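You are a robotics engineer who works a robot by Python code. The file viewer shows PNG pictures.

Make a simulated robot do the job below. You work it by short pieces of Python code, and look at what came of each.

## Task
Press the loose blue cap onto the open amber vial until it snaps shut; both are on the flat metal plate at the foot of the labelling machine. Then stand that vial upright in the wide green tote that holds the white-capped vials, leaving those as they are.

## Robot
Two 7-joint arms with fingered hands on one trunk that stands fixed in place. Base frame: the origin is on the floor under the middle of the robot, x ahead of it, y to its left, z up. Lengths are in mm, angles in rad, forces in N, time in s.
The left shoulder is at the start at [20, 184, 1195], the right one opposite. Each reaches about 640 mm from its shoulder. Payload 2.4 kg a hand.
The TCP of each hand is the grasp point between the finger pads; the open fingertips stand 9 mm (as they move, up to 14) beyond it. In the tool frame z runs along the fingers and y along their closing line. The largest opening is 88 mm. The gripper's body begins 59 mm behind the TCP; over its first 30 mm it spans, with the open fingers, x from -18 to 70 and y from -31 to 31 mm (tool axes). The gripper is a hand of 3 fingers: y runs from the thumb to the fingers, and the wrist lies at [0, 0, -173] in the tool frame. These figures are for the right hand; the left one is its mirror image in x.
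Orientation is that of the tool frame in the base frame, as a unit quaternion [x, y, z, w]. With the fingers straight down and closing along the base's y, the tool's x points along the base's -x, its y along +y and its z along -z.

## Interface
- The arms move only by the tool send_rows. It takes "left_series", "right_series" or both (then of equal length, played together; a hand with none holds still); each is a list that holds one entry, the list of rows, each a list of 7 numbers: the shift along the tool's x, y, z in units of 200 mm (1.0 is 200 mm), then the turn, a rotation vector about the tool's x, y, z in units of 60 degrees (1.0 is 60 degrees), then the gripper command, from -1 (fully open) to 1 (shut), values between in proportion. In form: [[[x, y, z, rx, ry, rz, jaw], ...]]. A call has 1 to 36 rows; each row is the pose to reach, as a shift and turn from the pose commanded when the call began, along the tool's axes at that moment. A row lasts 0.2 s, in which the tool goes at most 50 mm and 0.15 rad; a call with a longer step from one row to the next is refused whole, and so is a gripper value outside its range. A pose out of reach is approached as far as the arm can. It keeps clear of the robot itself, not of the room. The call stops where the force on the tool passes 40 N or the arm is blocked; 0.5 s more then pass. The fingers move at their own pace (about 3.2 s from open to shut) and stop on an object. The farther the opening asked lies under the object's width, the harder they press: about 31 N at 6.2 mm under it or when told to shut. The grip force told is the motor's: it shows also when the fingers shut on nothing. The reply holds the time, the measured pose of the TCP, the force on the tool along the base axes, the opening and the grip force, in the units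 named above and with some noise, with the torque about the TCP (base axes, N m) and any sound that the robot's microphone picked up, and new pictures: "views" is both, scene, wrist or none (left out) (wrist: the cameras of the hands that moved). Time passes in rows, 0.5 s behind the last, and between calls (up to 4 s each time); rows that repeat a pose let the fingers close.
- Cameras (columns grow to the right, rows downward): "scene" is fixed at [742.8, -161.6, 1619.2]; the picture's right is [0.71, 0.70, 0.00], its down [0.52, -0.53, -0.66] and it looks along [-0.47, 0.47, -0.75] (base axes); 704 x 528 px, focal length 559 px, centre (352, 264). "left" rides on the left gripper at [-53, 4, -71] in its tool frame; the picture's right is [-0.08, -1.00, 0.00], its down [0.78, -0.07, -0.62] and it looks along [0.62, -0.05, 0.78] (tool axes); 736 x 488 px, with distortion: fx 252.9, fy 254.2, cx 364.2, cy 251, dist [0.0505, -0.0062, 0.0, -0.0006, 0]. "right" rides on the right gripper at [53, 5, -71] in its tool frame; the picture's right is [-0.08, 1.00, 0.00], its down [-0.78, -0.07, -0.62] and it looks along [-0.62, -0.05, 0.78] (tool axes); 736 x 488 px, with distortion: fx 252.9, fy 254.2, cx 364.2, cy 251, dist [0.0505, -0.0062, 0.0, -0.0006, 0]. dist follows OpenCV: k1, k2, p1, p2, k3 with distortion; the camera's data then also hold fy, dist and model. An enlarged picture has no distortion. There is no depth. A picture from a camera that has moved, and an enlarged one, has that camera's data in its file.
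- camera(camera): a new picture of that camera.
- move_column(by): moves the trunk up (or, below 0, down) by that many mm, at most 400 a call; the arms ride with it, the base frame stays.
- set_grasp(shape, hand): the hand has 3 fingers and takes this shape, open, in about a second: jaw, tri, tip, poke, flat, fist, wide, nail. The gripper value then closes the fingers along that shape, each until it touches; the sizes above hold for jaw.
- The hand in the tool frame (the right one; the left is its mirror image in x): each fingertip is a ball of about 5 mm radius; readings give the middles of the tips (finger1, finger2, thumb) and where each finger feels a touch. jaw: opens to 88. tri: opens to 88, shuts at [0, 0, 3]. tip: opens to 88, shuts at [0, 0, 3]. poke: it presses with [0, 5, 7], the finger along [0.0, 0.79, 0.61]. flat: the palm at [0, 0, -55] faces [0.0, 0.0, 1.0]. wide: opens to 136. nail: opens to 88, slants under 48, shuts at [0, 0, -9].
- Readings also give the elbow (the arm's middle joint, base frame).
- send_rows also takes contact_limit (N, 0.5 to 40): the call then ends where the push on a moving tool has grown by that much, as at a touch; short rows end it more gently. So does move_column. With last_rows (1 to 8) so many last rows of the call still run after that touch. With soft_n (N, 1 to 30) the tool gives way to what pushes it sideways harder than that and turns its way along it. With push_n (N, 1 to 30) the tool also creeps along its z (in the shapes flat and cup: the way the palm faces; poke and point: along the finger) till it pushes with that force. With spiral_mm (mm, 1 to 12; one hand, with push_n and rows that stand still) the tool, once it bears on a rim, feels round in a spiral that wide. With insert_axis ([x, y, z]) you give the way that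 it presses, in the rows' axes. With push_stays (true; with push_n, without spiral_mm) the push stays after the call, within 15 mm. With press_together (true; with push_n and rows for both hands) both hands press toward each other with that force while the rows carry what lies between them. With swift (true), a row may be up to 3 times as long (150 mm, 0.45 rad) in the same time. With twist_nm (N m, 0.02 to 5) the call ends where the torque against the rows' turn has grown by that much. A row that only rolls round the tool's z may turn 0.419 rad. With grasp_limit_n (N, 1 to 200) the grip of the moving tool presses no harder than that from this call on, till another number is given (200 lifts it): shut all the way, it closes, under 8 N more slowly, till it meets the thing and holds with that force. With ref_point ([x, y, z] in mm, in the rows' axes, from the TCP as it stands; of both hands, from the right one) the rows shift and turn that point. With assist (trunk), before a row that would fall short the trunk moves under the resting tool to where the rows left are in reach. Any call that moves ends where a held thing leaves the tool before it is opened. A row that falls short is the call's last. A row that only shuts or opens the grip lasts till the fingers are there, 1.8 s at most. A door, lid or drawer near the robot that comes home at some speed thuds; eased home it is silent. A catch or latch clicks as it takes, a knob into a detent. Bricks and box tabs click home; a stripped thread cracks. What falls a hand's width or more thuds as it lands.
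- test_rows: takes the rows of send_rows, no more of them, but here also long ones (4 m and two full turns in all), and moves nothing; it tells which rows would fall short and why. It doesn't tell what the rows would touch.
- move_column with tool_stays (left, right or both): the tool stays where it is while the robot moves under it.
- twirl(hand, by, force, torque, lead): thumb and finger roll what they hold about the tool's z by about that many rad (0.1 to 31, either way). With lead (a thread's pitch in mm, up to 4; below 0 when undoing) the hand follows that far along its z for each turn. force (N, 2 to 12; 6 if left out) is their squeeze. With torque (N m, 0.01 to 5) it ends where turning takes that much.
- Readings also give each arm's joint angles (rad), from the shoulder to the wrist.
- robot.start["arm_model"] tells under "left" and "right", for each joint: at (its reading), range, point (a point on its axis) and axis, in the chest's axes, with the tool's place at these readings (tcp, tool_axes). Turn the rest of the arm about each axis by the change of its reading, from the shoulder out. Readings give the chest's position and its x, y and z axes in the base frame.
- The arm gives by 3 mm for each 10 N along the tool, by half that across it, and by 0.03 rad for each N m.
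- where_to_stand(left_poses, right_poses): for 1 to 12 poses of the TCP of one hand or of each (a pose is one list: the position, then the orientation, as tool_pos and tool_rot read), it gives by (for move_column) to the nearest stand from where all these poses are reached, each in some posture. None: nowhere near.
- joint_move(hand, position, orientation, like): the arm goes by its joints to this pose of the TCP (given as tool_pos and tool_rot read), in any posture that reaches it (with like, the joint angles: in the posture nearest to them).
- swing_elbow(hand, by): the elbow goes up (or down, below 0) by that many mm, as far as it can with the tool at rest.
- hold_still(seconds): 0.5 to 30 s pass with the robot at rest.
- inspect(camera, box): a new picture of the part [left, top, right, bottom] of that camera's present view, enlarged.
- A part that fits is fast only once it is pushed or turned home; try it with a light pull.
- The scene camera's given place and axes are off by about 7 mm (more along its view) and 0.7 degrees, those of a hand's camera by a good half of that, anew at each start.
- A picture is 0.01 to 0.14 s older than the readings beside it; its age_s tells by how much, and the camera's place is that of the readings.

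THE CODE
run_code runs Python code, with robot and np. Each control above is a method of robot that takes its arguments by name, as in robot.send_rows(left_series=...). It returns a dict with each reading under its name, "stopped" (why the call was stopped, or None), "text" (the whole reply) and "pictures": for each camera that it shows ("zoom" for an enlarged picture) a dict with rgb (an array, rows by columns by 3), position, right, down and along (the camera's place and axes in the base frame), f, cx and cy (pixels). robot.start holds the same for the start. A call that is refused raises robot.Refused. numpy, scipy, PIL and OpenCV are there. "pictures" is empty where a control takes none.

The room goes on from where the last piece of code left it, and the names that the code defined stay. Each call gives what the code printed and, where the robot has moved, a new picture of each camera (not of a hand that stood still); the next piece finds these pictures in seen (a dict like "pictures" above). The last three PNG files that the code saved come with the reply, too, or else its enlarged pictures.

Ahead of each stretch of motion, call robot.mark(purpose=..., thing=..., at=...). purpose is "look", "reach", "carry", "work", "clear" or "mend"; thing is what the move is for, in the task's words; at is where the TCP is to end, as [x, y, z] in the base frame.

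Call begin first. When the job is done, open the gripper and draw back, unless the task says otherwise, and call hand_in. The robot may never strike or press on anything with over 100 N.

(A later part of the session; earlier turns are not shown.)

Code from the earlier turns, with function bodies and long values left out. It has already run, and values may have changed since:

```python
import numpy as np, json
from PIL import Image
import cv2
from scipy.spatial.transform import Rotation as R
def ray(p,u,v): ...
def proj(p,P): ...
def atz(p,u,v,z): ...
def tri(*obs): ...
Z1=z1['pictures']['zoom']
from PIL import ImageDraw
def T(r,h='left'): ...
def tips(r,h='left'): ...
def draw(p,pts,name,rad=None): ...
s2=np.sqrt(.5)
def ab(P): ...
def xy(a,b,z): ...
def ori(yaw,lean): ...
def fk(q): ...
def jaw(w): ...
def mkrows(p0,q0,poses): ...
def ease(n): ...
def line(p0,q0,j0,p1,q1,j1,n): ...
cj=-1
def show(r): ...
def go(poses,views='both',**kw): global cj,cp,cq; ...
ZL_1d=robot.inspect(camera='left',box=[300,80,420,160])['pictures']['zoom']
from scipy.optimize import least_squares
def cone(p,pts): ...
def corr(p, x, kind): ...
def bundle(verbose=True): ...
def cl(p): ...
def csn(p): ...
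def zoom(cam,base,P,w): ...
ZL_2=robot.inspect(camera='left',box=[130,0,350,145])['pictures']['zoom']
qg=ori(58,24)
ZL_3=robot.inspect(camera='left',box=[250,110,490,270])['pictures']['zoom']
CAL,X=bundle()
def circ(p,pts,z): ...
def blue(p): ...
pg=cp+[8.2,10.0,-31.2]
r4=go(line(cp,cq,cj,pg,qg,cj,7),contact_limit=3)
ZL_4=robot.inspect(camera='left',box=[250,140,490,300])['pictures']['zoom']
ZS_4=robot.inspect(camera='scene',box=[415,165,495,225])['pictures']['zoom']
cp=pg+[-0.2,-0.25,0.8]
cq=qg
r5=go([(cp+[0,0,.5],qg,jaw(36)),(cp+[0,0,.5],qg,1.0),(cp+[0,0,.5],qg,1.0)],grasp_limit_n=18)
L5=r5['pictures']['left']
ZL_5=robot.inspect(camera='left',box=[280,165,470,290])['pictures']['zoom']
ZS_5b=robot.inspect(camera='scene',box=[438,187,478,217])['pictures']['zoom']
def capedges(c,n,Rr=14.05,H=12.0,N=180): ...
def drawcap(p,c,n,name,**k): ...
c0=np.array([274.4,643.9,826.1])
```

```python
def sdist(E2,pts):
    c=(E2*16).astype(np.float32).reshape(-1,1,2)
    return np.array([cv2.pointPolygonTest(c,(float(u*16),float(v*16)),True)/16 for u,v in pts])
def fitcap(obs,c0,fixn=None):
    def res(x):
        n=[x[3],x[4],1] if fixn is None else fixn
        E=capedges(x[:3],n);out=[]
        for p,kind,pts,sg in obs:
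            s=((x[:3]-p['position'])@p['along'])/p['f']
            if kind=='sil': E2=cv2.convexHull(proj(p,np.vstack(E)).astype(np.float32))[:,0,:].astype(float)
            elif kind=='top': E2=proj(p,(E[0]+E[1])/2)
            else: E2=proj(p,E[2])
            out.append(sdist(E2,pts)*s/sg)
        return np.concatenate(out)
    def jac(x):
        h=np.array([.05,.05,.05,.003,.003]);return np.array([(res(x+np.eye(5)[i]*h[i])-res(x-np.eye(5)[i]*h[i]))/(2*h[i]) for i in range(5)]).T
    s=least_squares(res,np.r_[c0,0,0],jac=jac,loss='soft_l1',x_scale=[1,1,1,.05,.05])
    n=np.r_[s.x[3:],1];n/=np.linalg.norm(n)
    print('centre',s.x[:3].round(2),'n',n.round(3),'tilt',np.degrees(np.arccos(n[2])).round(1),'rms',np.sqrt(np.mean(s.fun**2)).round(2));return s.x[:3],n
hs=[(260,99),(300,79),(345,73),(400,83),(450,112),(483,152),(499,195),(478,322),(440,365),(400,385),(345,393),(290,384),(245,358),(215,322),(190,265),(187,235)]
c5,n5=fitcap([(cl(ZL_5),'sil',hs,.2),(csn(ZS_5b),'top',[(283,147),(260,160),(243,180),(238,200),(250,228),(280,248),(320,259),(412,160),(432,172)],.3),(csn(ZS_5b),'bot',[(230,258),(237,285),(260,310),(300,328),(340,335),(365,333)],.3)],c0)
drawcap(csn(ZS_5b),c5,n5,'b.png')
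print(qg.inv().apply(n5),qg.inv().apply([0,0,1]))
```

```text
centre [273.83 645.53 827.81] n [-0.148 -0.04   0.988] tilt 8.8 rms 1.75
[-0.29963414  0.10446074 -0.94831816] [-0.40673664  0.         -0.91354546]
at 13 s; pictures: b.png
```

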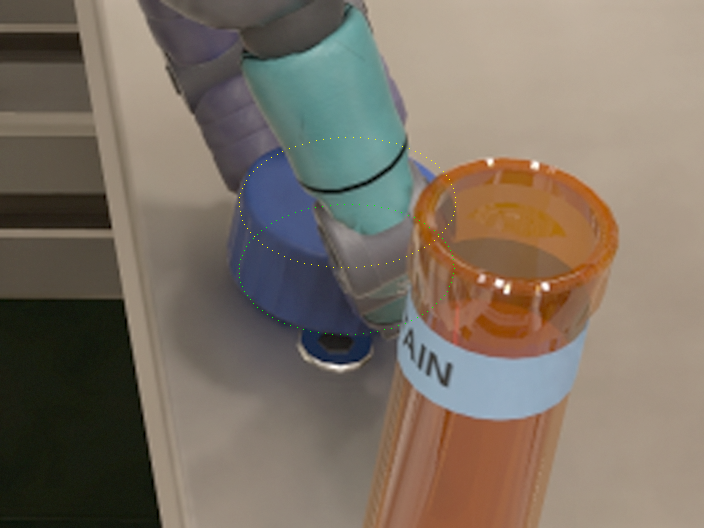

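```python
def redend(p):
    a=p['rgb'].astype(int);m=(a[...,0]-a[...,1]>55)&(a[...,2]>=a[...,1]-8)
    v,u=np.nonzero(m);P=np.c_[u,v].astype(float);c=P.mean(0);d=np.linalg.svd(P-c,full_matrices=False)[2][0]
    if d[1]<0:d=-d
    s=(P-c)@d;sel=s>s.max()-25;c2=P[sel].mean(0);return c2+d*(np.percentile((P[sel]-c2)@d,97))
def screw(p,guess,rad=60):
    g=p['rgb'].mean(2);u,v=map(int,guess);sub=g[max(0,v-rad):v+rad,max(0,u-rad):u+rad]
    m=(sub<(sub.min()+np.median(sub))/2).astype(np.uint8);m=cv2.morphologyEx(m,cv2.MORPH_OPEN,np.ones((9,9),np.uint8))
    n,lab,stt,cen=cv2.connectedComponentsWithStats(m);i=1+np.argmax(stt[1:,4]);return cen[i]+[max(0,u-rad),max(0,v-rad)]
def pin(obs,sp=1.,sr=.003):
    def res(x):
        out=[x[:3]/sp,x[3:]/sr]
        for p,uv,P in obs:
            c=corr(cl(p),x,'l');out.append((proj(c,P)[0]-uv)*((P-c['position'])@c['along'])/c['f']/.2)
        return np.concatenate(out)
    s=least_squares(res,np.zeros(6),x_scale=[1,1,1,.003,.003,.003]);print('pin',s.x[:3].round(2),np.degrees(s.x[3:]).round(2),s.fun[6:].round(1));return s.x
za=zoom('left',L5,X['redend'],130);zb=zoom('left',L5,X['screw1'],130)
x5=pin([(za,redend(za),X['redend']),(zb,screw(zb,proj(cl(zb),X['screw1'])[0]),X['screw1'])])
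sc=[(csn(ZS_5b),'top',[(283,147),(260,160),(243,180),(250,228),(280,248),(320,259),(412,160),(432,172)],.3),(csn(ZS_5b),'bot',[(230,258),(237,285),(260,310),(300,328),(340,335),(365,333)],.3),(csn(ZS_5b),'sil',[(238,195),(234,228),(230,256)],.2)]
fitcap(sc,c0)
c5,n5=fitcap([(corr(cl(ZL_5),x5,'l'),'sil',hs,.2)]+sc,c0)
drawcap(csn(ZS_5b),c5,n5,'b.png')
print(qg.inv().apply(n5),qg.inv().apply([0,0,1]))
```

```text
pin [-0.54  0.53  0.13] [-0.03 -0.05  0.  ] [-0.1  0.  -0.1  0.1]
centre [267.04 656.32 816.7 ] n [-0.079  0.006  0.997] tilt 4.6 rms 0.56
centre [273.43 645.49 827.7 ] n [-0.097 -0.02   0.995] tilt 5.7 rms 1.09
[-0.34199064  0.07174472 -0.93696056] [-0.40673664  0.         -0.91354546]
at 13 s; pictures: b.png
```

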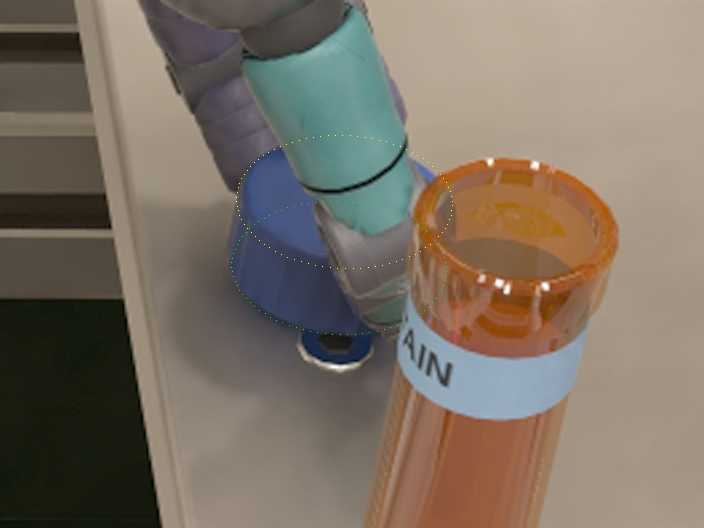

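```python
def bez(ctrl,s):
    P=[np.array(c,float) for c in ctrl]
    while len(P)>1: P=[(1-s)*a+s*b for a,b in zip(P[:-1],P[1:])]
    return P[0]
def curve(ctrl,q0,q1,j0,j1,n):
    rv=(q0.inv()*q1).as_rotvec()
    return [(bez(ctrl,s),q0*R.from_rotvec(rv*s),j0+(j1-j0)*s) for s in ease(n)]
def level(n):
    ax=np.cross(n,[0,0,1]);return R.from_rotvec(ax/np.linalg.norm(ax)*np.arccos(n[2]))
q6=level(n5)*qg
p6=np.array([302,611,920.])
ps=curve([cp,cp+[0,0,60],cp+[2,-8,95],p6],cq,q6,1,1,12)
print(np.array([p[0] for p in ps]).round())
t=robot.test_rows(left_series=[mkrows(cp,cq,ps+[(np.array([331,587,915.]),q6,1),(np.array([331,587,895.]),q6,1)])])['text'];print(t)
if t.startswith('every row'):
    robot.mark(purpose='carry',thing='loose blue cap',at=[332,586,905])
    r6=go(ps)
    L6=r6['pictures']['left'];S6=r6['pictures']['scene']
    ZL_6=robot.inspect(camera='left',box=[300,150,560,322])['pictures']['zoom']
    ZS_6=zoom('scene',S6,p6+[0,0,-8],48)
```

```text
[[274. 643. 828.]
 [274. 643. 837.]
 [275. 642. 851.]
 [275. 641. 866.]
 [276. 639. 881.]
 [279. 636. 895.]
 [282. 631. 905.]
 [287. 626. 913.]
 [292. 621. 917.]
 [297. 616. 919.]
 [301. 612. 920.]
 [302. 611. 920.]]
every row is in reach
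left fingertips at the last pose, as now bent (base frame): [[324.0, 603.0, 897.0], [313.0, 592.0, 891.0], [344.0, 581.0, 893.0]]
time: 15.8
left_tool_pos: [301.6, 612.7, 920.2]
left_tool_rot: [-0.471, 0.864, 0.114, 0.136]
left_force: [-1.1, 0.5, -0.2]
left_wrist_torque: [0.0, 0.01, -0.04]
left_gripper_width: 21.3
left_finger_force: 17.8
left_shape: jaw
left_fingertips: [[-7.4, 13.8, 3.8], [7.8, 16.0, 3.3], [0.5, -15.3, 2.0]]
left_touch: [[-5.3, 13.8, 7.8], [5.9, 13.1, 3.8], [-0.1, -12.7, 1.9]]
left_joint angles: [1.913, 0.738, -1.459, 0.422, 1.143, -1.307, 1.405]
left_elbow: [171.8, 366.4, 1052.4]
right_tool_pos: [324.1, 26.8, 966.2]
right_tool_rot: [0.0, 1.0, -0.001, 0.0]
right_force: [0.7, 1.2, 0.0]
right_wrist_torque: [-0.01, 0.0, -0.02]
right_gripper_width: 87.8
right_finger_force: 0.1
right_shape: jaw
right_fingertips: [[8.1, 49.3, 4.0], [-8.0, 49.2, 4.2], [0.0, -49.4, 2.9]]
right_joint angles: [2.506, -0.141, 0.801, 1.321, -0.372, -1.285, -0.714]
right_elbow: [174.7, -133.1, 1180.2]
left joints allow a turn about the tool's z of: [4.363, -1.571]
trunk travel left (down, up): [-214.0, 616.0]
chest position: [-0.0, 0.7, 999.8]
chest axes: [[1.0, 0.0, -0.0001], [0.0, 1.0, -0.0005], [0.0001, 0.0005, 1.0]]
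at 16 s; pictures: scene, left, 095_zoom.png, 096_zoom.png
```

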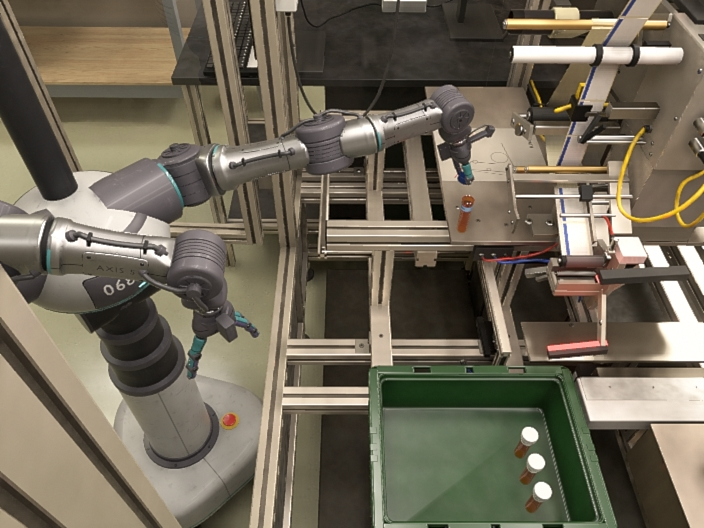

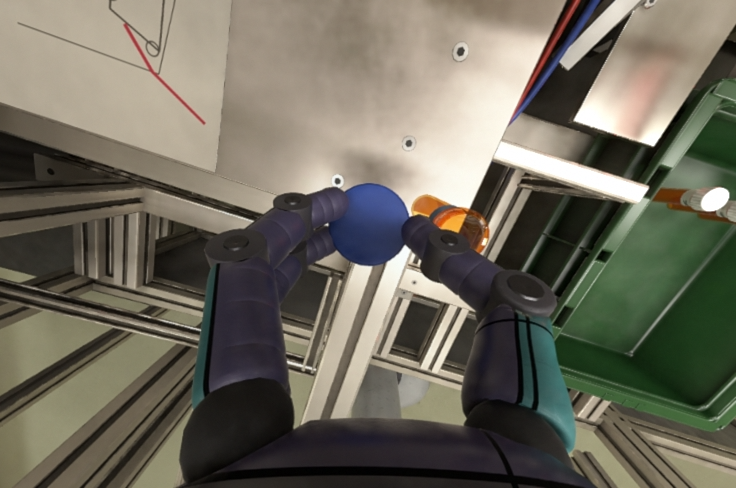

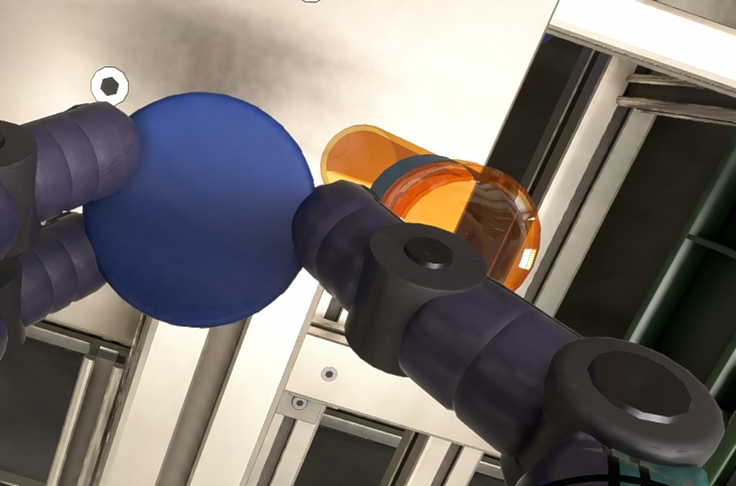

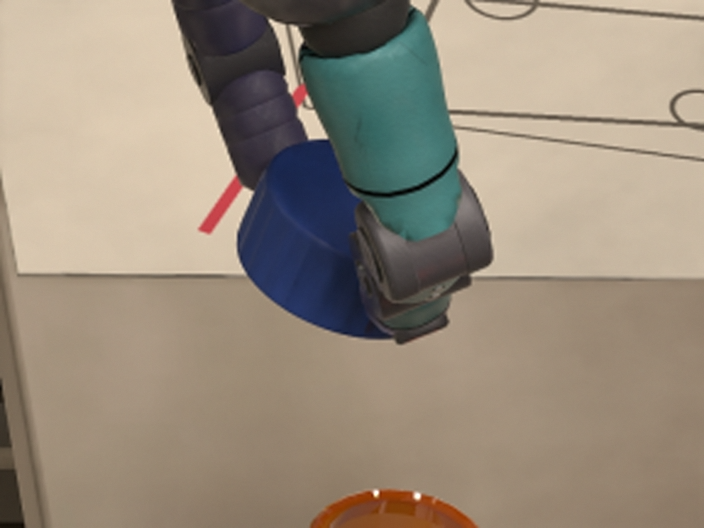

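```python
def screwpin(L,extra=()):
    obs=[]
    za=zoom('left',L,X['redend'],90);obs.append((za,redend(za),X['redend']))
    for n in ('screw1','screw2'):
        zb=zoom('left',L,X[n],90);obs.append((zb,screw(zb,proj(cl(zb),X[n])[0],50),X[n]))
    return pin(obs)
x6=screwpin(L6)
ZL_6b=robot.inspect(camera='left',box=[305,178,435,268])['pictures']['zoom']
Image.fromarray((255*(ZL_6b['rgb']/255.)**.6).astype(np.uint8)).save('c.png')
Image.fromarray((255*(ZS_6['rgb'][100:380,190:480]/255.)**.55).astype(np.uint8)).resize((870,840),Image.BICUBIC).save('a.png')
hs6=[(135,112),(160,98),(197,92),(240,99),(280,124),(303,155),(313,185),(298,275),(275,301),(240,321),(200,327),(160,320),(125,301),(108,283),(86,232),(83,210)]
sc6=[(csn(ZS_6),'sil',[(328,140),(300,143),(278,154),(265,172),(252,198),(241,223),(237,243),(243,269),(262,293),(290,314),(325,329),(360,337),(388,338)],.2),
     (csn(ZS_6),'top',[(268,185),(277,210),(300,233),(330,248),(348,254)],.5)]
c6,n6=fitcap([(corr(cl(ZL_6),x6,'l'),'sil',hs6,.2)]+sc6,p6+[0,2,2])
drawcap(csn(ZS_6),c6,n6,'b.png')
print(q6.inv().apply(n6))
print('rim',circ(corr(cl(ZL_6),x6,'l'),[(480,165),(510,177),(531,201),(541,232),(536,263),(520,288)],X['rim'][2]))
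```

```text
pin [ 1.2  -0.27  0.01] [-0.02  0.07 -0.03] [-0.2 -0.1  1.3 -0.  -0.9  0.1]
centre [300.22 614.73 920.3 ] n [0.095 0.16  0.983] tilt 10.7 rms 1.34
[-0.51081413  0.07470634 -0.85643907]
rim (array([330.73, 587.03]), np.float64(25.62), np.float64(0.08))
at 16 s; pictures: c.png, a.png, b.png
```

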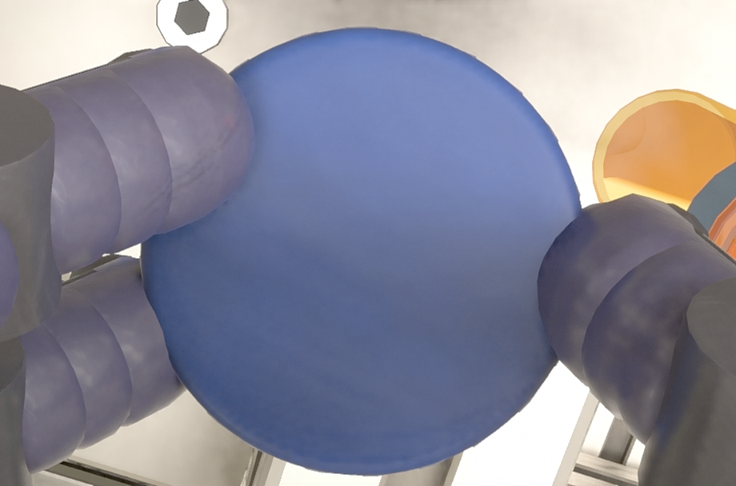

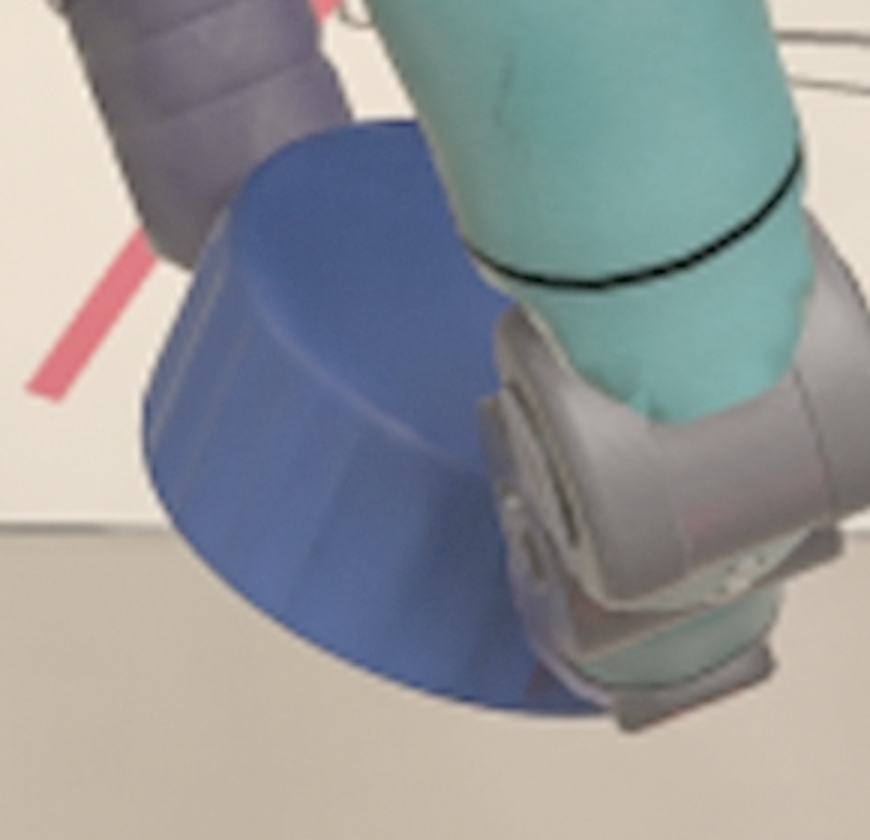

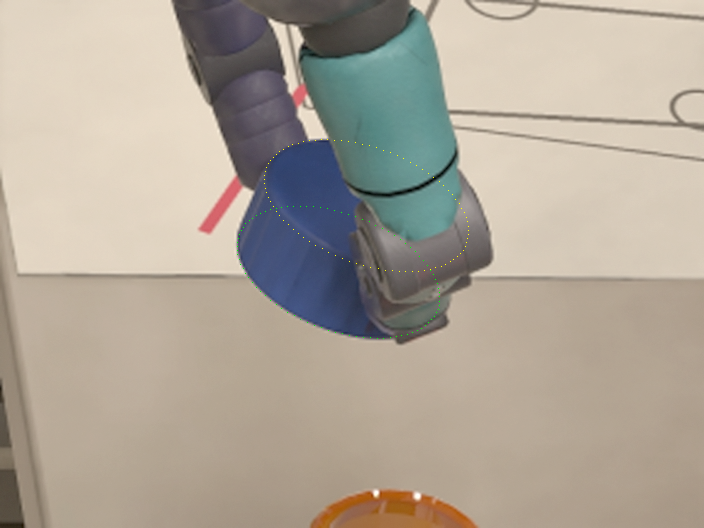

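```python
from scipy.ndimage import map_coordinates
CAP=dict(Rr=14.05,H=12.0,b=.9)
def capedges(c,n,N=180):
    n=np.array(n,float);n/=np.linalg.norm(n);u=np.cross(n,[0,1,0]);u/=np.linalg.norm(u);v=np.cross(n,u)
    t=np.linspace(0,2*np.pi,N,endpoint=False);e=np.outer(np.cos(t),u)+np.outer(np.sin(t),v);Rr,H,b=CAP['Rr'],CAP['H'],CAP['b']
    return [c+(Rr-b)*e,c+Rr*e-n*b,c+Rr*e-n*H]
def edges(p,c,n,w=14,step=7,thr=5):
    E=cv2.convexHull(proj(p,np.vstack(capedges(c,n))).astype(np.float32))[:,0,:].astype(float);E=np.vstack([E,E[:1]])
    s=np.r_[0,np.cumsum(np.linalg.norm(np.diff(E,axis=0),axis=1))];ss=np.arange(0,s[-1],step)
    P=np.c_[np.interp(ss,s,E[:,0]),np.interp(ss,s,E[:,1])];Tn=np.roll(P,-1,0)-np.roll(P,1,0);Nn=np.c_[Tn[:,1],-Tn[:,0]];Nn/=np.linalg.norm(Nn,axis=1)[:,None]
    if ((P-P.mean(0))*Nn).sum()<0:Nn=-Nn
    a=p['rgb'].astype(float);out=[];t=np.arange(-w,w+.01,.25)
    for q,m in zip(P,Nn):
        Q=q+np.outer(t,m);col=np.array([map_coordinates(a[...,k],[Q[:,1],Q[:,0]],order=1) for k in range(3)]).T
        ci,co=col[:8].mean(0),col[-8:].mean(0)
        if ci[2]<1.6*ci[0] or ci[1]<ci[0] or co[0]-co[2]<thr or co[0]<90: continue
        f=(col[:,0]-ci[0])/(co[0]-ci[0]);i=np.argmax(f>.5);cc=col[max(0,i-20)]
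        if cc[2]<1.4*cc[0] or cc[1]<cc[0]: continue
        out.append(Q[i]+.5)
    return np.array(out)
ob=[(p,edges(p,c0,[0,0,1])) for p in (csn(Z1),csn(ZS_4),cl(ZL_1d),cl(ZL_2),cl(ZL_3),cl(ZL_4))];print([len(o[1]) for o in ob])
def res(x):
    CAP.update(Rr=x[0],H=x[1],b=x[2]);out=[]
    for i,(p,pts) in enumerate(ob):
        j=max(i-1,0);c=c0+x[3+3*j:6+3*j];s=((c-p['position'])@p['along'])/p['f']
        E2=cv2.convexHull(proj(p,np.vstack(capedges(c,[0,0,1]))).astype(np.float32))[:,0,:].astype(float)
        out.append(sdist(E2,pts)*s/.15)
    out.append(x[3:]/.6);return np.concatenate(out)
x0=np.r_[14.05,12,.9,np.zeros(15)]
s=least_squares(res,x0,jac=lambda x:np.array([(res(x+.03*e)-res(x-.03*e))/.06 for e in np.eye(len(x))]).T,loss='soft_l1');res(s.x)
print(CAP,s.x[3:].reshape(-1,3).round(2),np.sqrt(np.mean(s.fun**2)))
pl=corr(cl(ZL_6b),x6,'l');ps_=csn(ZS_6)
e1,e2=edges(pl,c6,n6),edges(ps_,c6,n6);print(len(e1),len(e2))
c6,n6=fitcap([(pl,'sil',e1,.15),(ps_,'sil',e2,.15)],c6);print(q6.inv().apply(n6))
```

```text
[35, 1, 55, 62, 79, 75]
{'Rr': np.float64(14.37114892644301), 'H': np.float64(11.954128481438193), 'b': np.float64(1.064430821232209)} [[ 0.19  0.05 -0.07]
 [-0.23  0.02  0.04]
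 [ 0.44 -0.04  0.23]
 [-0.05 -0.17 -0.07]
 [-0.94 -0.16  0.86]] 2.5644298797151173
85 38
centre [300.34 614.97 920.35] n [0.114 0.165 0.98 ] tilt 11.6 rms 0.98
[-0.52348576  0.06099135 -0.84984864]
at 16 s; pictures: none, as the robot has not moved
```

```python
n6=np.array([.107,.163,.981]);n6/=np.linalg.norm(n6)
Rl=level(n6);q7=Rl*cq
VIAL=np.array([330.95,587.2,895.5])
p7=VIAL+[0,0,16]-Rl.apply(c6-cp);print(p7)
robot.mark(purpose='carry',thing='loose blue cap',at=list(map(float,p7.round())))
r7=go(curve([cp,(cp+p7)/2+[0,0,4],p7+[0,0,7],p7],cq,q7,1,1,8))
L7=r7['pictures']['left'];S7=r7['pictures']['scene']
def measure(L,cg,ng=(0,0,1),w=22):
    x=screwpin(L)
    zl=robot.inspect(camera='left',box=[305,178,435,268])['pictures']['zoom']
    zs=robot.inspect(camera='scene',box=[443,178,495,217])['pictures']['zoom']
    pl=corr(cl(zl),x,'l');ps_=csn(zs);c,n=cg,ng
    for ww in (w,12):
        e1,e2=edges(pl,c,n,ww),edges(ps_,c,n,ww);print(len(e1),len(e2))
        c,n=fitcap([(pl,'sil',e1,.15),(ps_,'sil',e2,.15)],c)
    drawcap(ps_,c,n,'b.png');drawcap(pl,c,n,'c.png')
    print('bottom centre - rim',(c-12*n-VIAL).round(2));return c,n,pl,ps_
c7,n7,pl7,ps7=measure(L7,VIAL+[0,0,16])
```

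```text
[332.67676365 583.327093   910.69226768]
time: 17.6
left_tool_pos: [333.6, 584.1, 912.0]
left_tool_rot: [-0.464, 0.844, 0.159, 0.219]
left_force: [0.9, -0.3, 0.1]
left_wrist_torque: [0.01, 0.01, -0.03]
left_gripper_width: 21.3
left_finger_force: 17.8
left_shape: jaw
left_fingertips: [[-7.4, 13.8, 3.8], [7.8, 16.0, 3.3], [0.5, -15.3, 2.0]]
left_touch: [[-4.8, 13.4, 7.6], [5.9, 13.7, 3.4], [-0.4, -12.8, 2.8]]
left_joint angles: [1.901, 0.354, -1.408, 1.052, 1.312, -0.962, 1.159]
left_elbow: [222.1, 289.0, 1067.2]
right_tool_pos: [324.2, 26.6, 966.1]
right_tool_rot: [0.0, 1.0, 0.0, 0.0]
right_force: [0.4, -0.7, -0.3]
right_wrist_torque: [0.01, 0.01, 0.01]
right_gripper_width: 87.8
right_finger_force: 0.0
right_shape: jaw
right_fingertips: [[8.1, 49.3, 4.0], [-8.0, 49.2, 4.2], [0.0, -49.4, 2.9]]
right_joint angles: [2.506, -0.141, 0.801, 1.319, -0.372, -1.286, -0.714]
right_elbow: [173.8, -132.5, 1179.0]
left joints allow a turn about the tool's z of: [5.236, -1.745]
trunk travel left (down, up): [-214.0, 616.0]
chest position: [0.2, 0.4, 999.7]
chest axes: [[1.0, 0.0, -0.0003], [0.0, 1.0, -0.0001], [0.0003, 0.0001, 1.0]]
pin [ 0.34  0.03 -0.38] [ 0.01 -0.1   0.05] [-0.3 -0.4  1.1  0.3 -0.8  0.1]
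74 30
centre [331.71 587.56 912.97] n [0.043 0.025 0.999] tilt 2.8 rms 0.35
81 36
centre [331.61 587.56 912.89] n [0.016 0.023 1.   ] tilt 1.6 rms 0.38
bottom centre - rim [0.47 0.09 5.4 ]
at 18 s; pictures: scene, left, b.png, c.png
```

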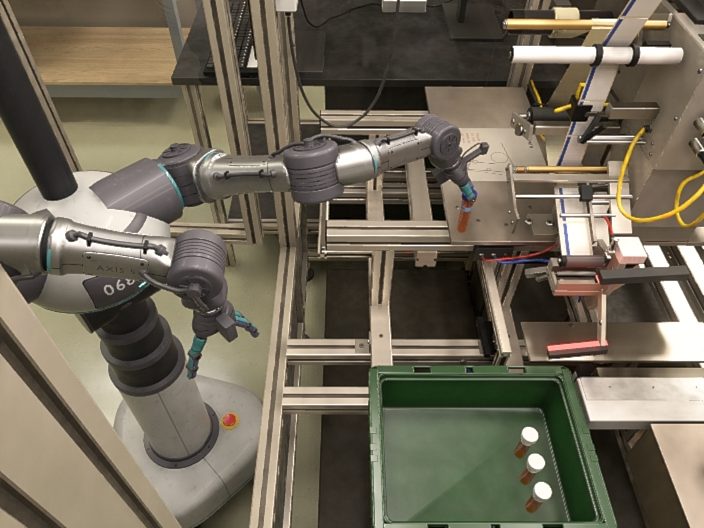

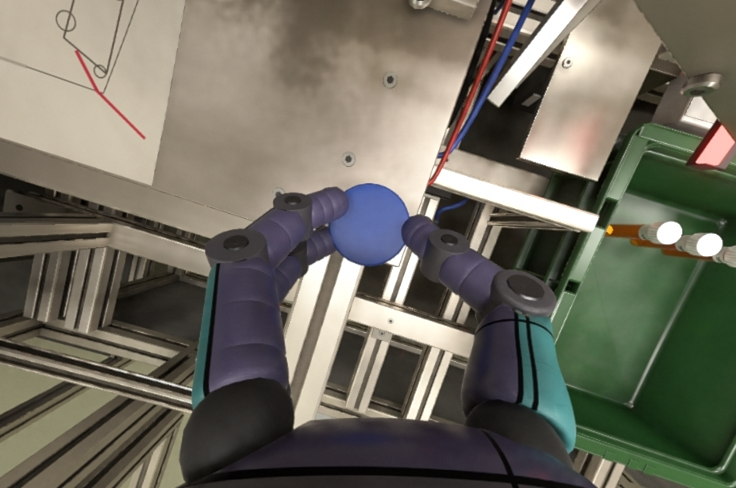

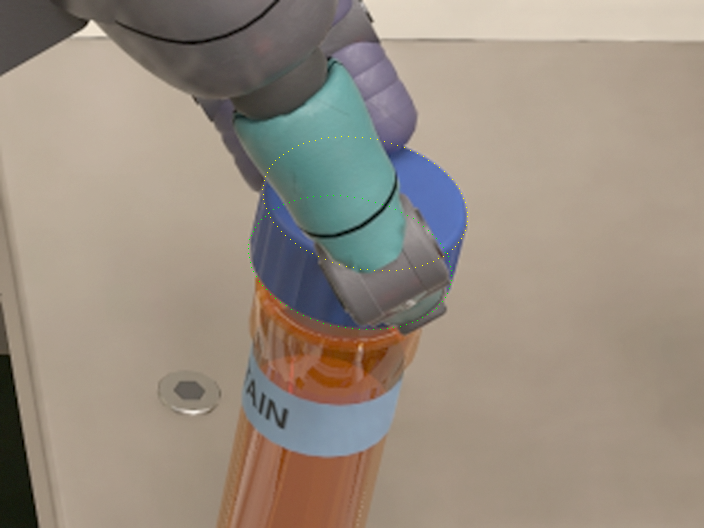

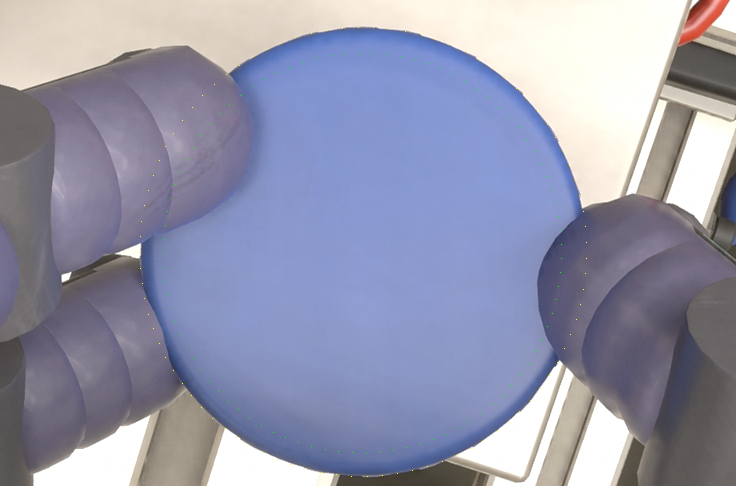

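```python
Rl=level(np.array([.016,.018,1])/np.linalg.norm([.016,.018,1]));q8=Rl*cq
off=Rl.apply(c7-cp)
ps=[(VIAL+[0,0,h]-off,q8,1) for h in (15,13,11.5,10,8.5,7,6,5,4,3,2,1)]
robot.mark(purpose='carry',thing='loose blue cap onto the open amber vial',at=list(map(float,ps[-1][0].round())))
cp_before=cp.copy()
r8=go(ps,contact_limit=3.5)
print(np.array([p[0] for p in ps]).round(1))
L8=r8['pictures']['left']
c8,n8,pl8,ps8=measure(L8,c7+(np.array(r8['left_tool_pos'])-r7['left_tool_pos']))
```

```text
time: 19.1
left_tool_pos: [332.8, 583.3, 906.4]
left_tool_rot: [-0.463, 0.84, 0.163, 0.231]
left_force: [-0.4, 0.0, 2.7]
left_wrist_torque: [0.06, -0.01, 0.0]
left_gripper_width: 22.1
left_finger_force: 17.8
left_shape: jaw
left_fingertips: [[-7.6, 14.1, 2.9], [7.8, 16.0, 3.3], [-0.5, -16.3, 1.9]]
left_touch: [[-4.6, 13.1, 8.4], [5.5, 13.8, 3.3], [-0.4, -13.1, 3.0]]
left_joint angles: [1.902, 0.333, -1.382, 1.108, 1.342, -0.908, 1.117]
left_elbow: [227.2, 285.8, 1065.2]
right_tool_pos: [324.1, 26.4, 966.2]
right_tool_rot: [0.0, 1.0, 0.0, 0.0]
right_force: [-0.3, 0.0, 0.1]
right_wrist_torque: [0.0, -0.02, -0.02]
right_gripper_width: 87.8
right_finger_force: 0.0
right_shape: jaw
right_fingertips: [[8.1, 49.3, 4.0], [-8.0, 49.2, 4.2], [0.0, -49.4, 2.9]]
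right_joint angles: [2.506, -0.141, 0.801, 1.319, -0.372, -1.286, -0.714]
right_elbow: [173.8, -132.5, 1179.0]
left joints allow a turn about the tool's z of: [5.236, -1.92]
trunk travel left (down, up): [-214.0, 616.0]
chest position: [0.1, 0.3, 999.7]
chest axes: [[1.0, 0.0, -0.0002], [0.0, 1.0, 0.0], [0.0002, 0.0, 1.0]]
stopped in row 5 (left hand): the force on the tool changed by as much as was asked; the commanded pose now lies on the row's line, as far along as the tool got
[[332.1 583.  908.2]
 [332.1 583.  906.2]
 [332.1 583.  904.7]
 [332.1 583.  903.2]
 [332.1 583.  901.7]
 [332.1 583.  900.2]
 [332.1 583.  899.2]
 [332.1 583.  898.2]
 [332.1 583.  897.2]
 [332.1 583.  896.2]
 [332.1 583.  895.2]
 [332.1 583.  894.2]]
pin [ 0.44 -0.37 -0.45] [ 0.06  0.   -0.12] [-0.2 -0.   1.1  0.2 -0.9 -0.3]
79 26
centre [331.78 585.87 907.48] n [ 0.013 -0.035  0.999] tilt 2.1 rms 0.45
93 35
centre [331.64 585.91 907.51] n [-0.02  -0.026  0.999] tilt 1.9 rms 0.52
bottom centre - rim [ 0.93 -0.98  0.02]
at 19 s; pictures: scene, left, b.png, c.png
```

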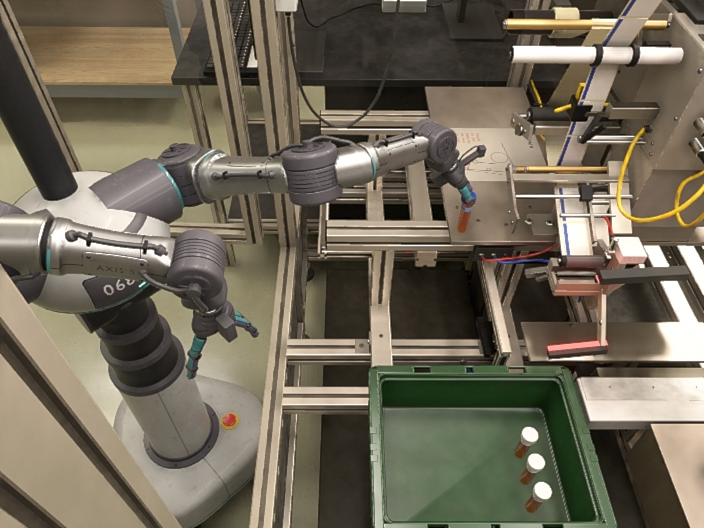

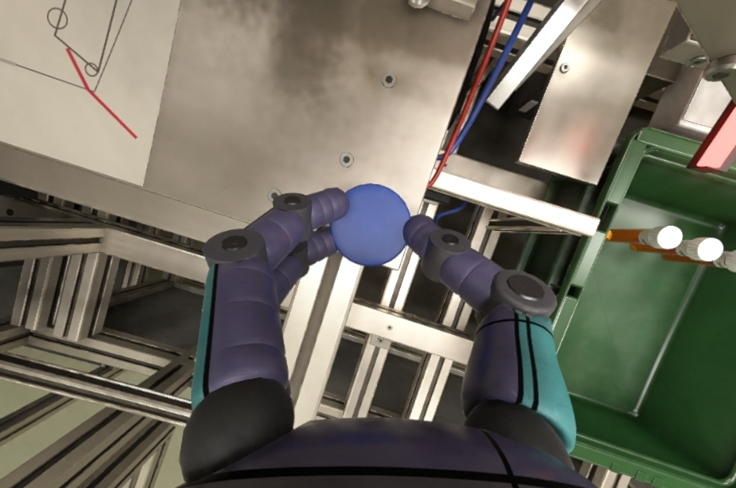

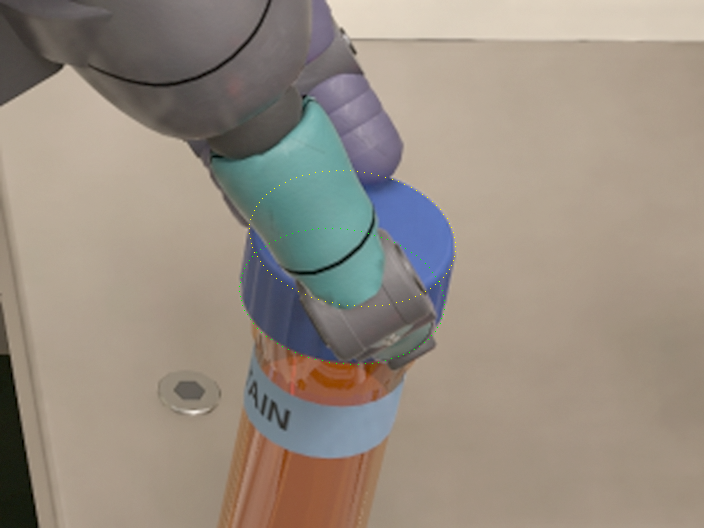

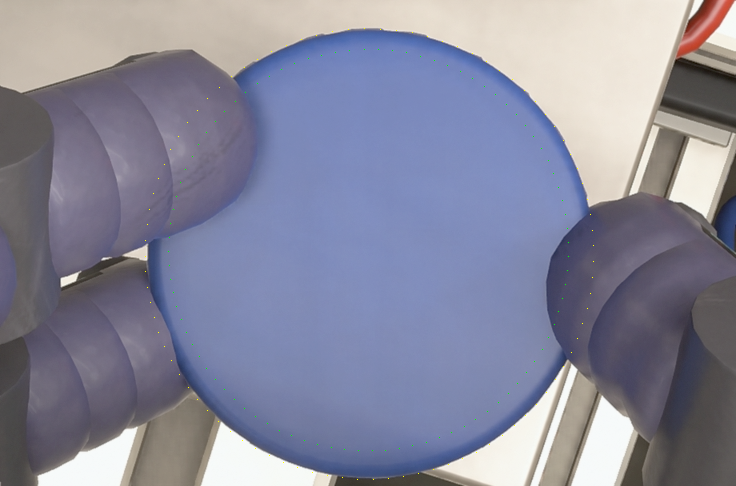

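```python
cq=q8
robot.mark(purpose='work',thing='loose blue cap, centre it on the open amber vial',at=list(map(float,(cp+[-.7,.9,1.6]).round())))
r9=go([(cp+[0,0,1.6],cq,1),(cp+[-.7,.9,1.6],cq,1)])
L9=r9['pictures']['left']
c9,n9,pl9,ps9=measure(L9,c8+[-.7,.9,1],w=14)
```

```text
time: 19.7
left_tool_pos: [330.5, 584.5, 906.5]
left_tool_rot: [-0.463, 0.84, 0.161, 0.231]
left_force: [0.0, -0.2, -0.4]
left_wrist_torque: [-0.02, 0.05, 0.0]
left_gripper_width: 22.1
left_finger_force: 18.1
left_shape: jaw
left_fingertips: [[-7.6, 14.1, 2.9], [7.8, 16.0, 3.3], [-0.5, -16.3, 1.9]]
left_touch: [[-4.6, 12.0, 7.8], [6.0, 14.0, 2.6], [-0.1, -12.7, 2.7]]
left_joint angles: [1.908, 0.337, -1.386, 1.11, 1.339, -0.911, 1.114]
left_elbow: [226.0, 286.8, 1070.2]
right_tool_pos: [324.2, 26.6, 966.2]
right_tool_rot: [0.0, 1.0, 0.0, 0.0]
right_force: [-0.4, -0.4, -0.3]
right_wrist_torque: [0.0, 0.02, 0.03]
right_gripper_width: 87.8
right_finger_force: 0.1
right_shape: jaw
right_fingertips: [[8.1, 49.3, 4.0], [-8.0, 49.2, 4.2], [0.0, -49.4, 2.9]]
right_joint angles: [2.506, -0.141, 0.801, 1.319, -0.372, -1.286, -0.714]
right_elbow: [173.8, -132.5, 1179.0]
left joints allow a turn about the tool's z of: [5.236, -1.92]
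trunk travel left (down, up): [-214.0, 616.0]
chest position: [0.2, 0.5, 999.7]
chest axes: [[1.0, 0.0, -0.0002], [0.0, 1.0, -0.0002], [0.0002, 0.0002, 1.0]]
pin [-0.1  -0.61 -0.49] [ 0.09 -0.07 -0.04] [-0.1 -0.3  0.9  0.4 -0.8 -0.3]
83 32
centre [330.3  587.   908.97] n [ 0.   -0.01  1.  ] tilt 0.6 rms 0.53
82 36
centre [330.3  586.99 909.  ] n [-0.004 -0.007  1.   ] tilt 0.4 rms 0.52
bottom centre - rim [-0.61 -0.13  1.51]
at 20 s; pictures: scene, b.png, c.png
```

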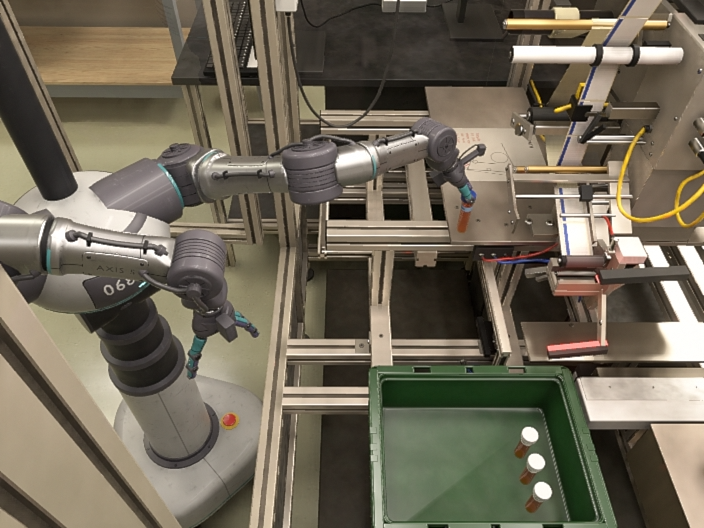

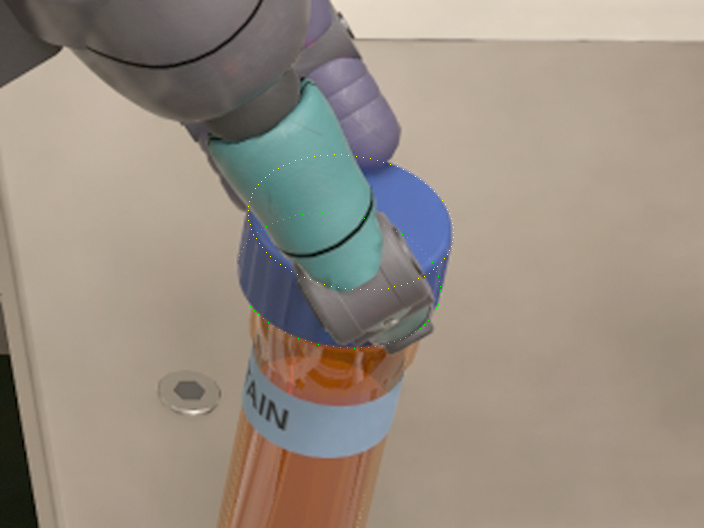

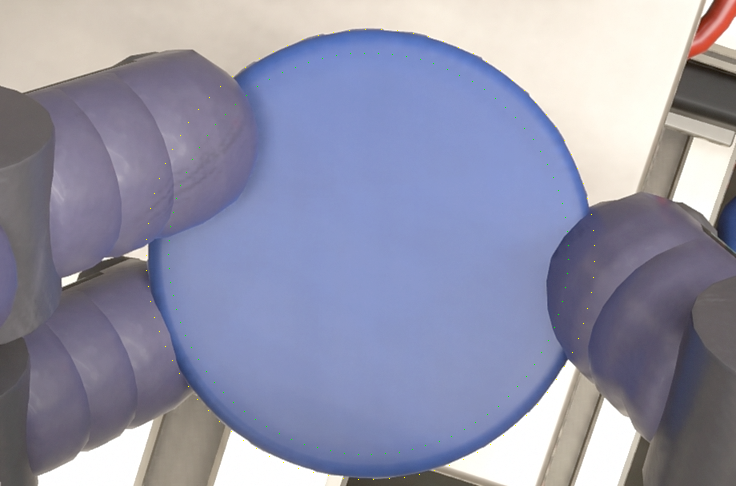

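```python
ps=[(cp+[.35,.4,-h],cq,1) for h in np.arange(1,14,1.)]
robot.mark(purpose='work',thing='press the loose blue cap onto the open amber vial',at=list(map(float,ps[-1][0].round())))
r10=go(ps,contact_limit=4)
L10=r10['pictures']['left']
c10,n10,pl10,ps10=measure(L10,c9+(L10['position']-L9['position'])*[0,0,1],w=20)
```

```text
time: 21.3
left_tool_pos: [331.0, 583.0, 906.4]
left_tool_rot: [-0.464, 0.84, 0.162, 0.231]
left_force: [0.5, -0.7, 3.1]
left_wrist_torque: [-0.06, 0.03, 0.01]
left_gripper_width: 22.1
left_finger_force: 17.7
left_shape: jaw
left_fingertips: [[-7.6, 14.1, 2.9], [7.8, 16.0, 3.3], [-0.5, -16.3, 1.9]]
left_touch: [[-5.1, 12.4, 8.0], [5.3, 13.8, 3.0], [0.1, -13.0, 3.7]]
left_joint angles: [1.904, 0.339, -1.379, 1.108, 1.339, -0.904, 1.115]
left_elbow: [227.4, 288.3, 1066.4]
right_tool_pos: [324.1, 26.4, 966.2]
right_tool_rot: [0.0, 1.0, 0.0, 0.0]
right_force: [-0.2, 0.4, 0.5]
right_wrist_torque: [0.01, 0.02, 0.0]
right_gripper_width: 87.8
right_finger_force: 0.0
right_shape: jaw
right_fingertips: [[8.1, 49.3, 4.0], [-8.0, 49.2, 4.2], [0.0, -49.4, 2.9]]
right_joint angles: [2.506, -0.141, 0.801, 1.319, -0.372, -1.286, -0.714]
right_elbow: [173.8, -132.5, 1179.0]
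left joints allow a turn about the tool's z of: [5.236, -1.92]
trunk travel left (down, up): [-214.0, 616.0]
chest position: [-0.0, 0.2, 999.7]
chest axes: [[1.0, 0.0, -0.0001], [0.0, 1.0, 0.0001], [0.0001, -0.0001, 1.0]]
stopped in row 5 (left hand): the force on the tool changed by as much as was asked; the commanded pose now lies on the row's line, as far along as the tool got
pin [ 0.03 -0.43 -0.24] [ 0.04 -0.12  0.02] [-0.2 -0.4  1.2  0.3 -1.   0.1]
74 30
centre [330.83 587.08 907.51] n [0.004 0.006 1.   ] tilt 0.4 rms 0.39
82 35
centre [330.76 587.08 907.46] n [-0.017  0.006  1.   ] tilt 1.0 rms 0.42
bottom centre - rim [ 0.01 -0.19 -0.04]
at 21 s; pictures: scene, b.png, c.png
```

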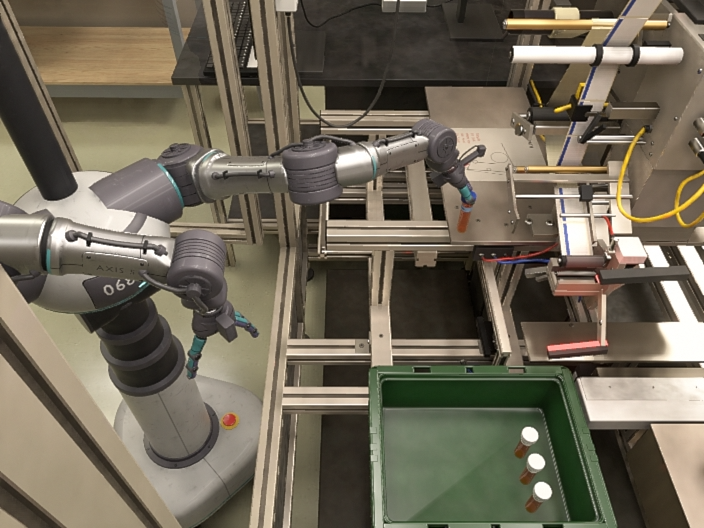

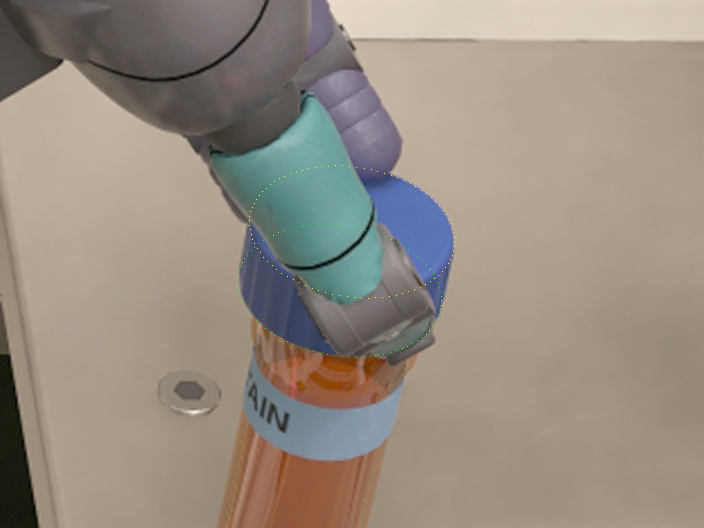

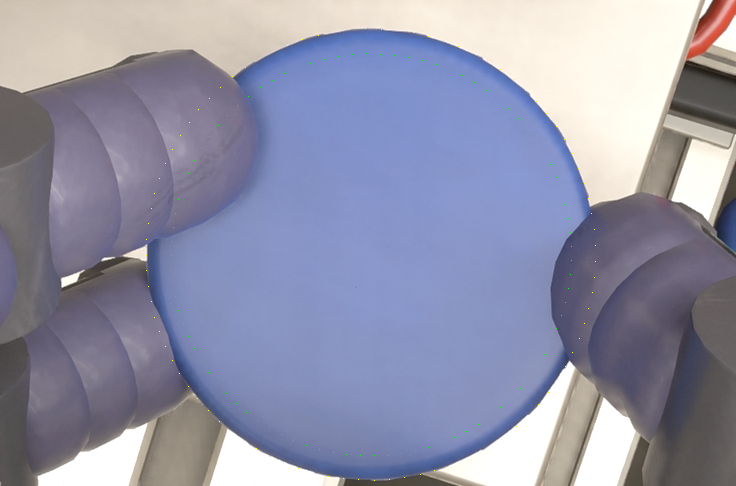

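```python
Z1b=robot.inspect(camera='scene',box=[420,170,520,245])['pictures']['zoom']
def lab_edge(p,u0,u1,v0,v1):
    a=p['rgb'].astype(float);d=(a[v0:v1,u0:u1,2]-a[v0:v1,u0:u1,0]);f=np.clip((d-d[-3:].mean())/(d[:3].mean()-d[-3:].mean()),0,1);return (v0+f.sum(0).mean()).round(2)
def sides(p,v):
    a=p['rgb'].astype(float)[v-2:v+3].mean(0);d=(a[:,0]-a[:,2]);i=np.nonzero(d[230:420]>50)[0]+230;return i.min(),i.max()
def bottom(p):
    a=p['rgb'].astype(float)[400:470,288:300].mean(1);d=a[:,0]-a[:,2];return np.nonzero(d>50)[0].max()+400, d[38:48].round()
for z in (Z1,Z1b): print(lab_edge(z,322,336,280,305),sides(z,305),sides(z,410),bottom(z))
A=np.concatenate([Z1['rgb'][130:460,230:420],Z1b['rgb'][130:460,230:420],np.clip(128+2*(Z1b['rgb'].astype(int)-Z1['rgb'])[130:460,230:420],0,255).astype(np.uint8)],1)
Image.fromarray(A).resize((1140,660),Image.BICUBIC).save('a.png')
for z in (ps7,ps8,ps9,ps10): print(lab_edge(z,315,340,440,480))
```

```text
293.83 (np.int64(280), np.int64(357)) (np.int64(258), np.int64(332)) (np.int64(444), array([80., 80., 81., 81., 79., 72., 59., 47., 39., 37.]))
295.68 (np.int64(280), np.int64(357)) (np.int64(259), np.int64(332)) (np.int64(444), array([67., 66., 67., 68., 68., 64., 56., 45., 37., 34.]))
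456.66
457.99
457.75
460.36
at 21 s; pictures: a.png
```

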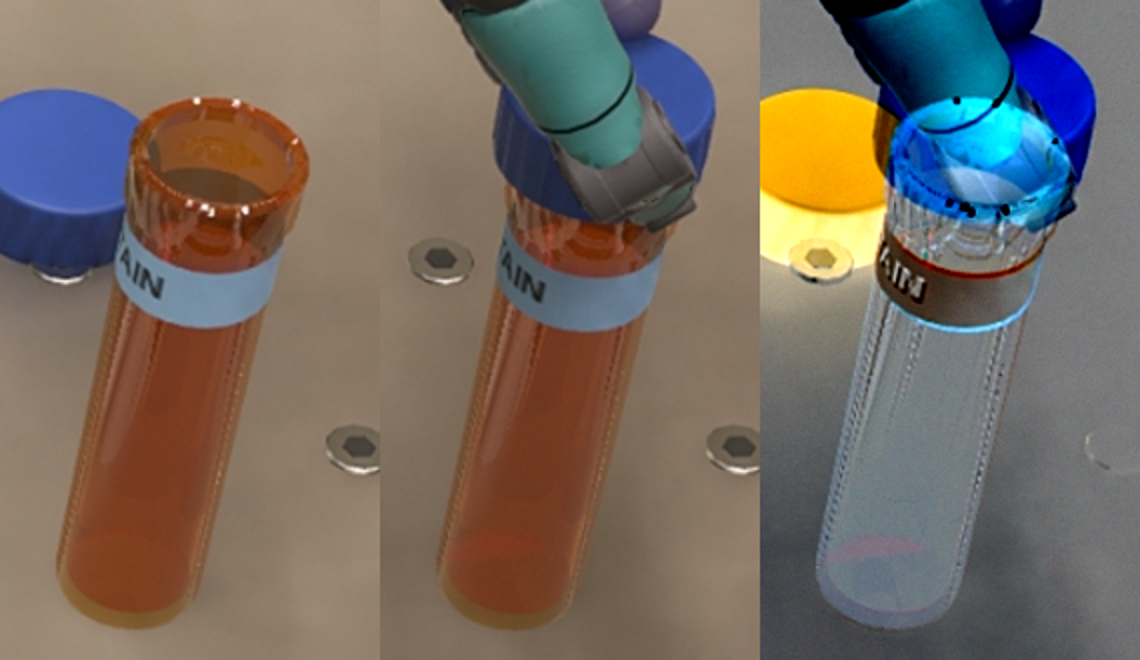

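```python
cq=q8
hz=cq.apply([0,0,1]);hz[2]=0;hz/=np.linalg.norm(hz);print(hz)
bdir=np.array([-s2,s2,0])
ps=[(cp+[0,0,-h]+(hz*.7+bdir*.6)*min(h/4,1),cq,1) for h in np.arange(1,19,1.)]
robot.mark(purpose='work',thing='press the loose blue cap onto the open amber vial until it snaps shut',at=list(map(float,(cp+[0,0,-10]).round())))
r11=go(ps,contact_limit=13)
L11=r11['pictures']['left']
c11,n11,pl11,ps11=measure(L11,c10+(L11['position']-L10['position'])*[0,0,1],w=20)
print(lab_edge(ps11,315,340,440,480))
```

```text
[0.43420817 0.90081256 0.        ]
time: 24.9
left_tool_pos: [330.5, 586.3, 897.7]
left_tool_rot: [-0.461, 0.839, 0.168, 0.234]
left_force: [-0.7, 1.3, 3.1]
left_wrist_torque: [0.06, 0.06, 0.03]
left_gripper_width: 22.5
left_finger_force: 17.9
left_shape: jaw
left_fingertips: [[-7.6, 14.1, 2.9], [7.8, 16.0, 3.3], [-0.5, -16.3, 1.9]]
left_touch: [[-4.9, 13.1, 7.0], [6.5, 13.0, 3.1], [-0.1, -13.4, 2.6]]
left_joint angles: [1.89, 0.339, -1.354, 1.119, 1.346, -0.867, 1.1]
left_elbow: [229.3, 288.6, 1064.9]
right_tool_pos: [324.1, 26.4, 966.3]
right_tool_rot: [0.0, 1.0, 0.0, 0.0]
right_force: [-0.1, -1.0, -0.3]
right_wrist_torque: [0.0, 0.01, 0.02]
right_gripper_width: 87.8
right_finger_force: 0.2
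right_shape: jaw
right_fingertips: [[8.1, 49.3, 4.0], [-8.0, 49.2, 4.2], [0.0, -49.4, 2.9]]
right_joint angles: [2.506, -0.141, 0.801, 1.319, -0.372, -1.286, -0.714]
right_elbow: [173.8, -132.5, 1179.0]
left joints allow a turn about the tool's z of: [5.236, -1.92]
trunk travel left (down, up): [-214.0, 616.0]
chest position: [-0.0, 0.3, 999.6]
chest axes: [[1.0, 0.0, -0.0001], [0.0, 1.0, 0.0], [0.0001, 0.0, 1.0]]
heard: snap
stopped in row 15 (left hand): the force on the tool changed by as much as was asked; the commanded pose now lies on the row's line, as far along as the tool got
pin [ 0.32 -0.36 -0.39] [ 0.05 -0.05 -0.06] [-0.2 -0.2  1.2  0.2 -0.9 -0.1]
80 23
centre [330.64 587.96 899.22] n [ 0.011 -0.009  1.   ] tilt 0.8 rms 0.54
101 25
centre [330.62 587.93 899.12] n [ 0.005 -0.017  1.   ] tilt 1.0 rms 0.54
bottom centre - rim [-0.39  0.94 -8.38]
451.76
at 25 s; pictures: scene, left, b.png, c.png
```

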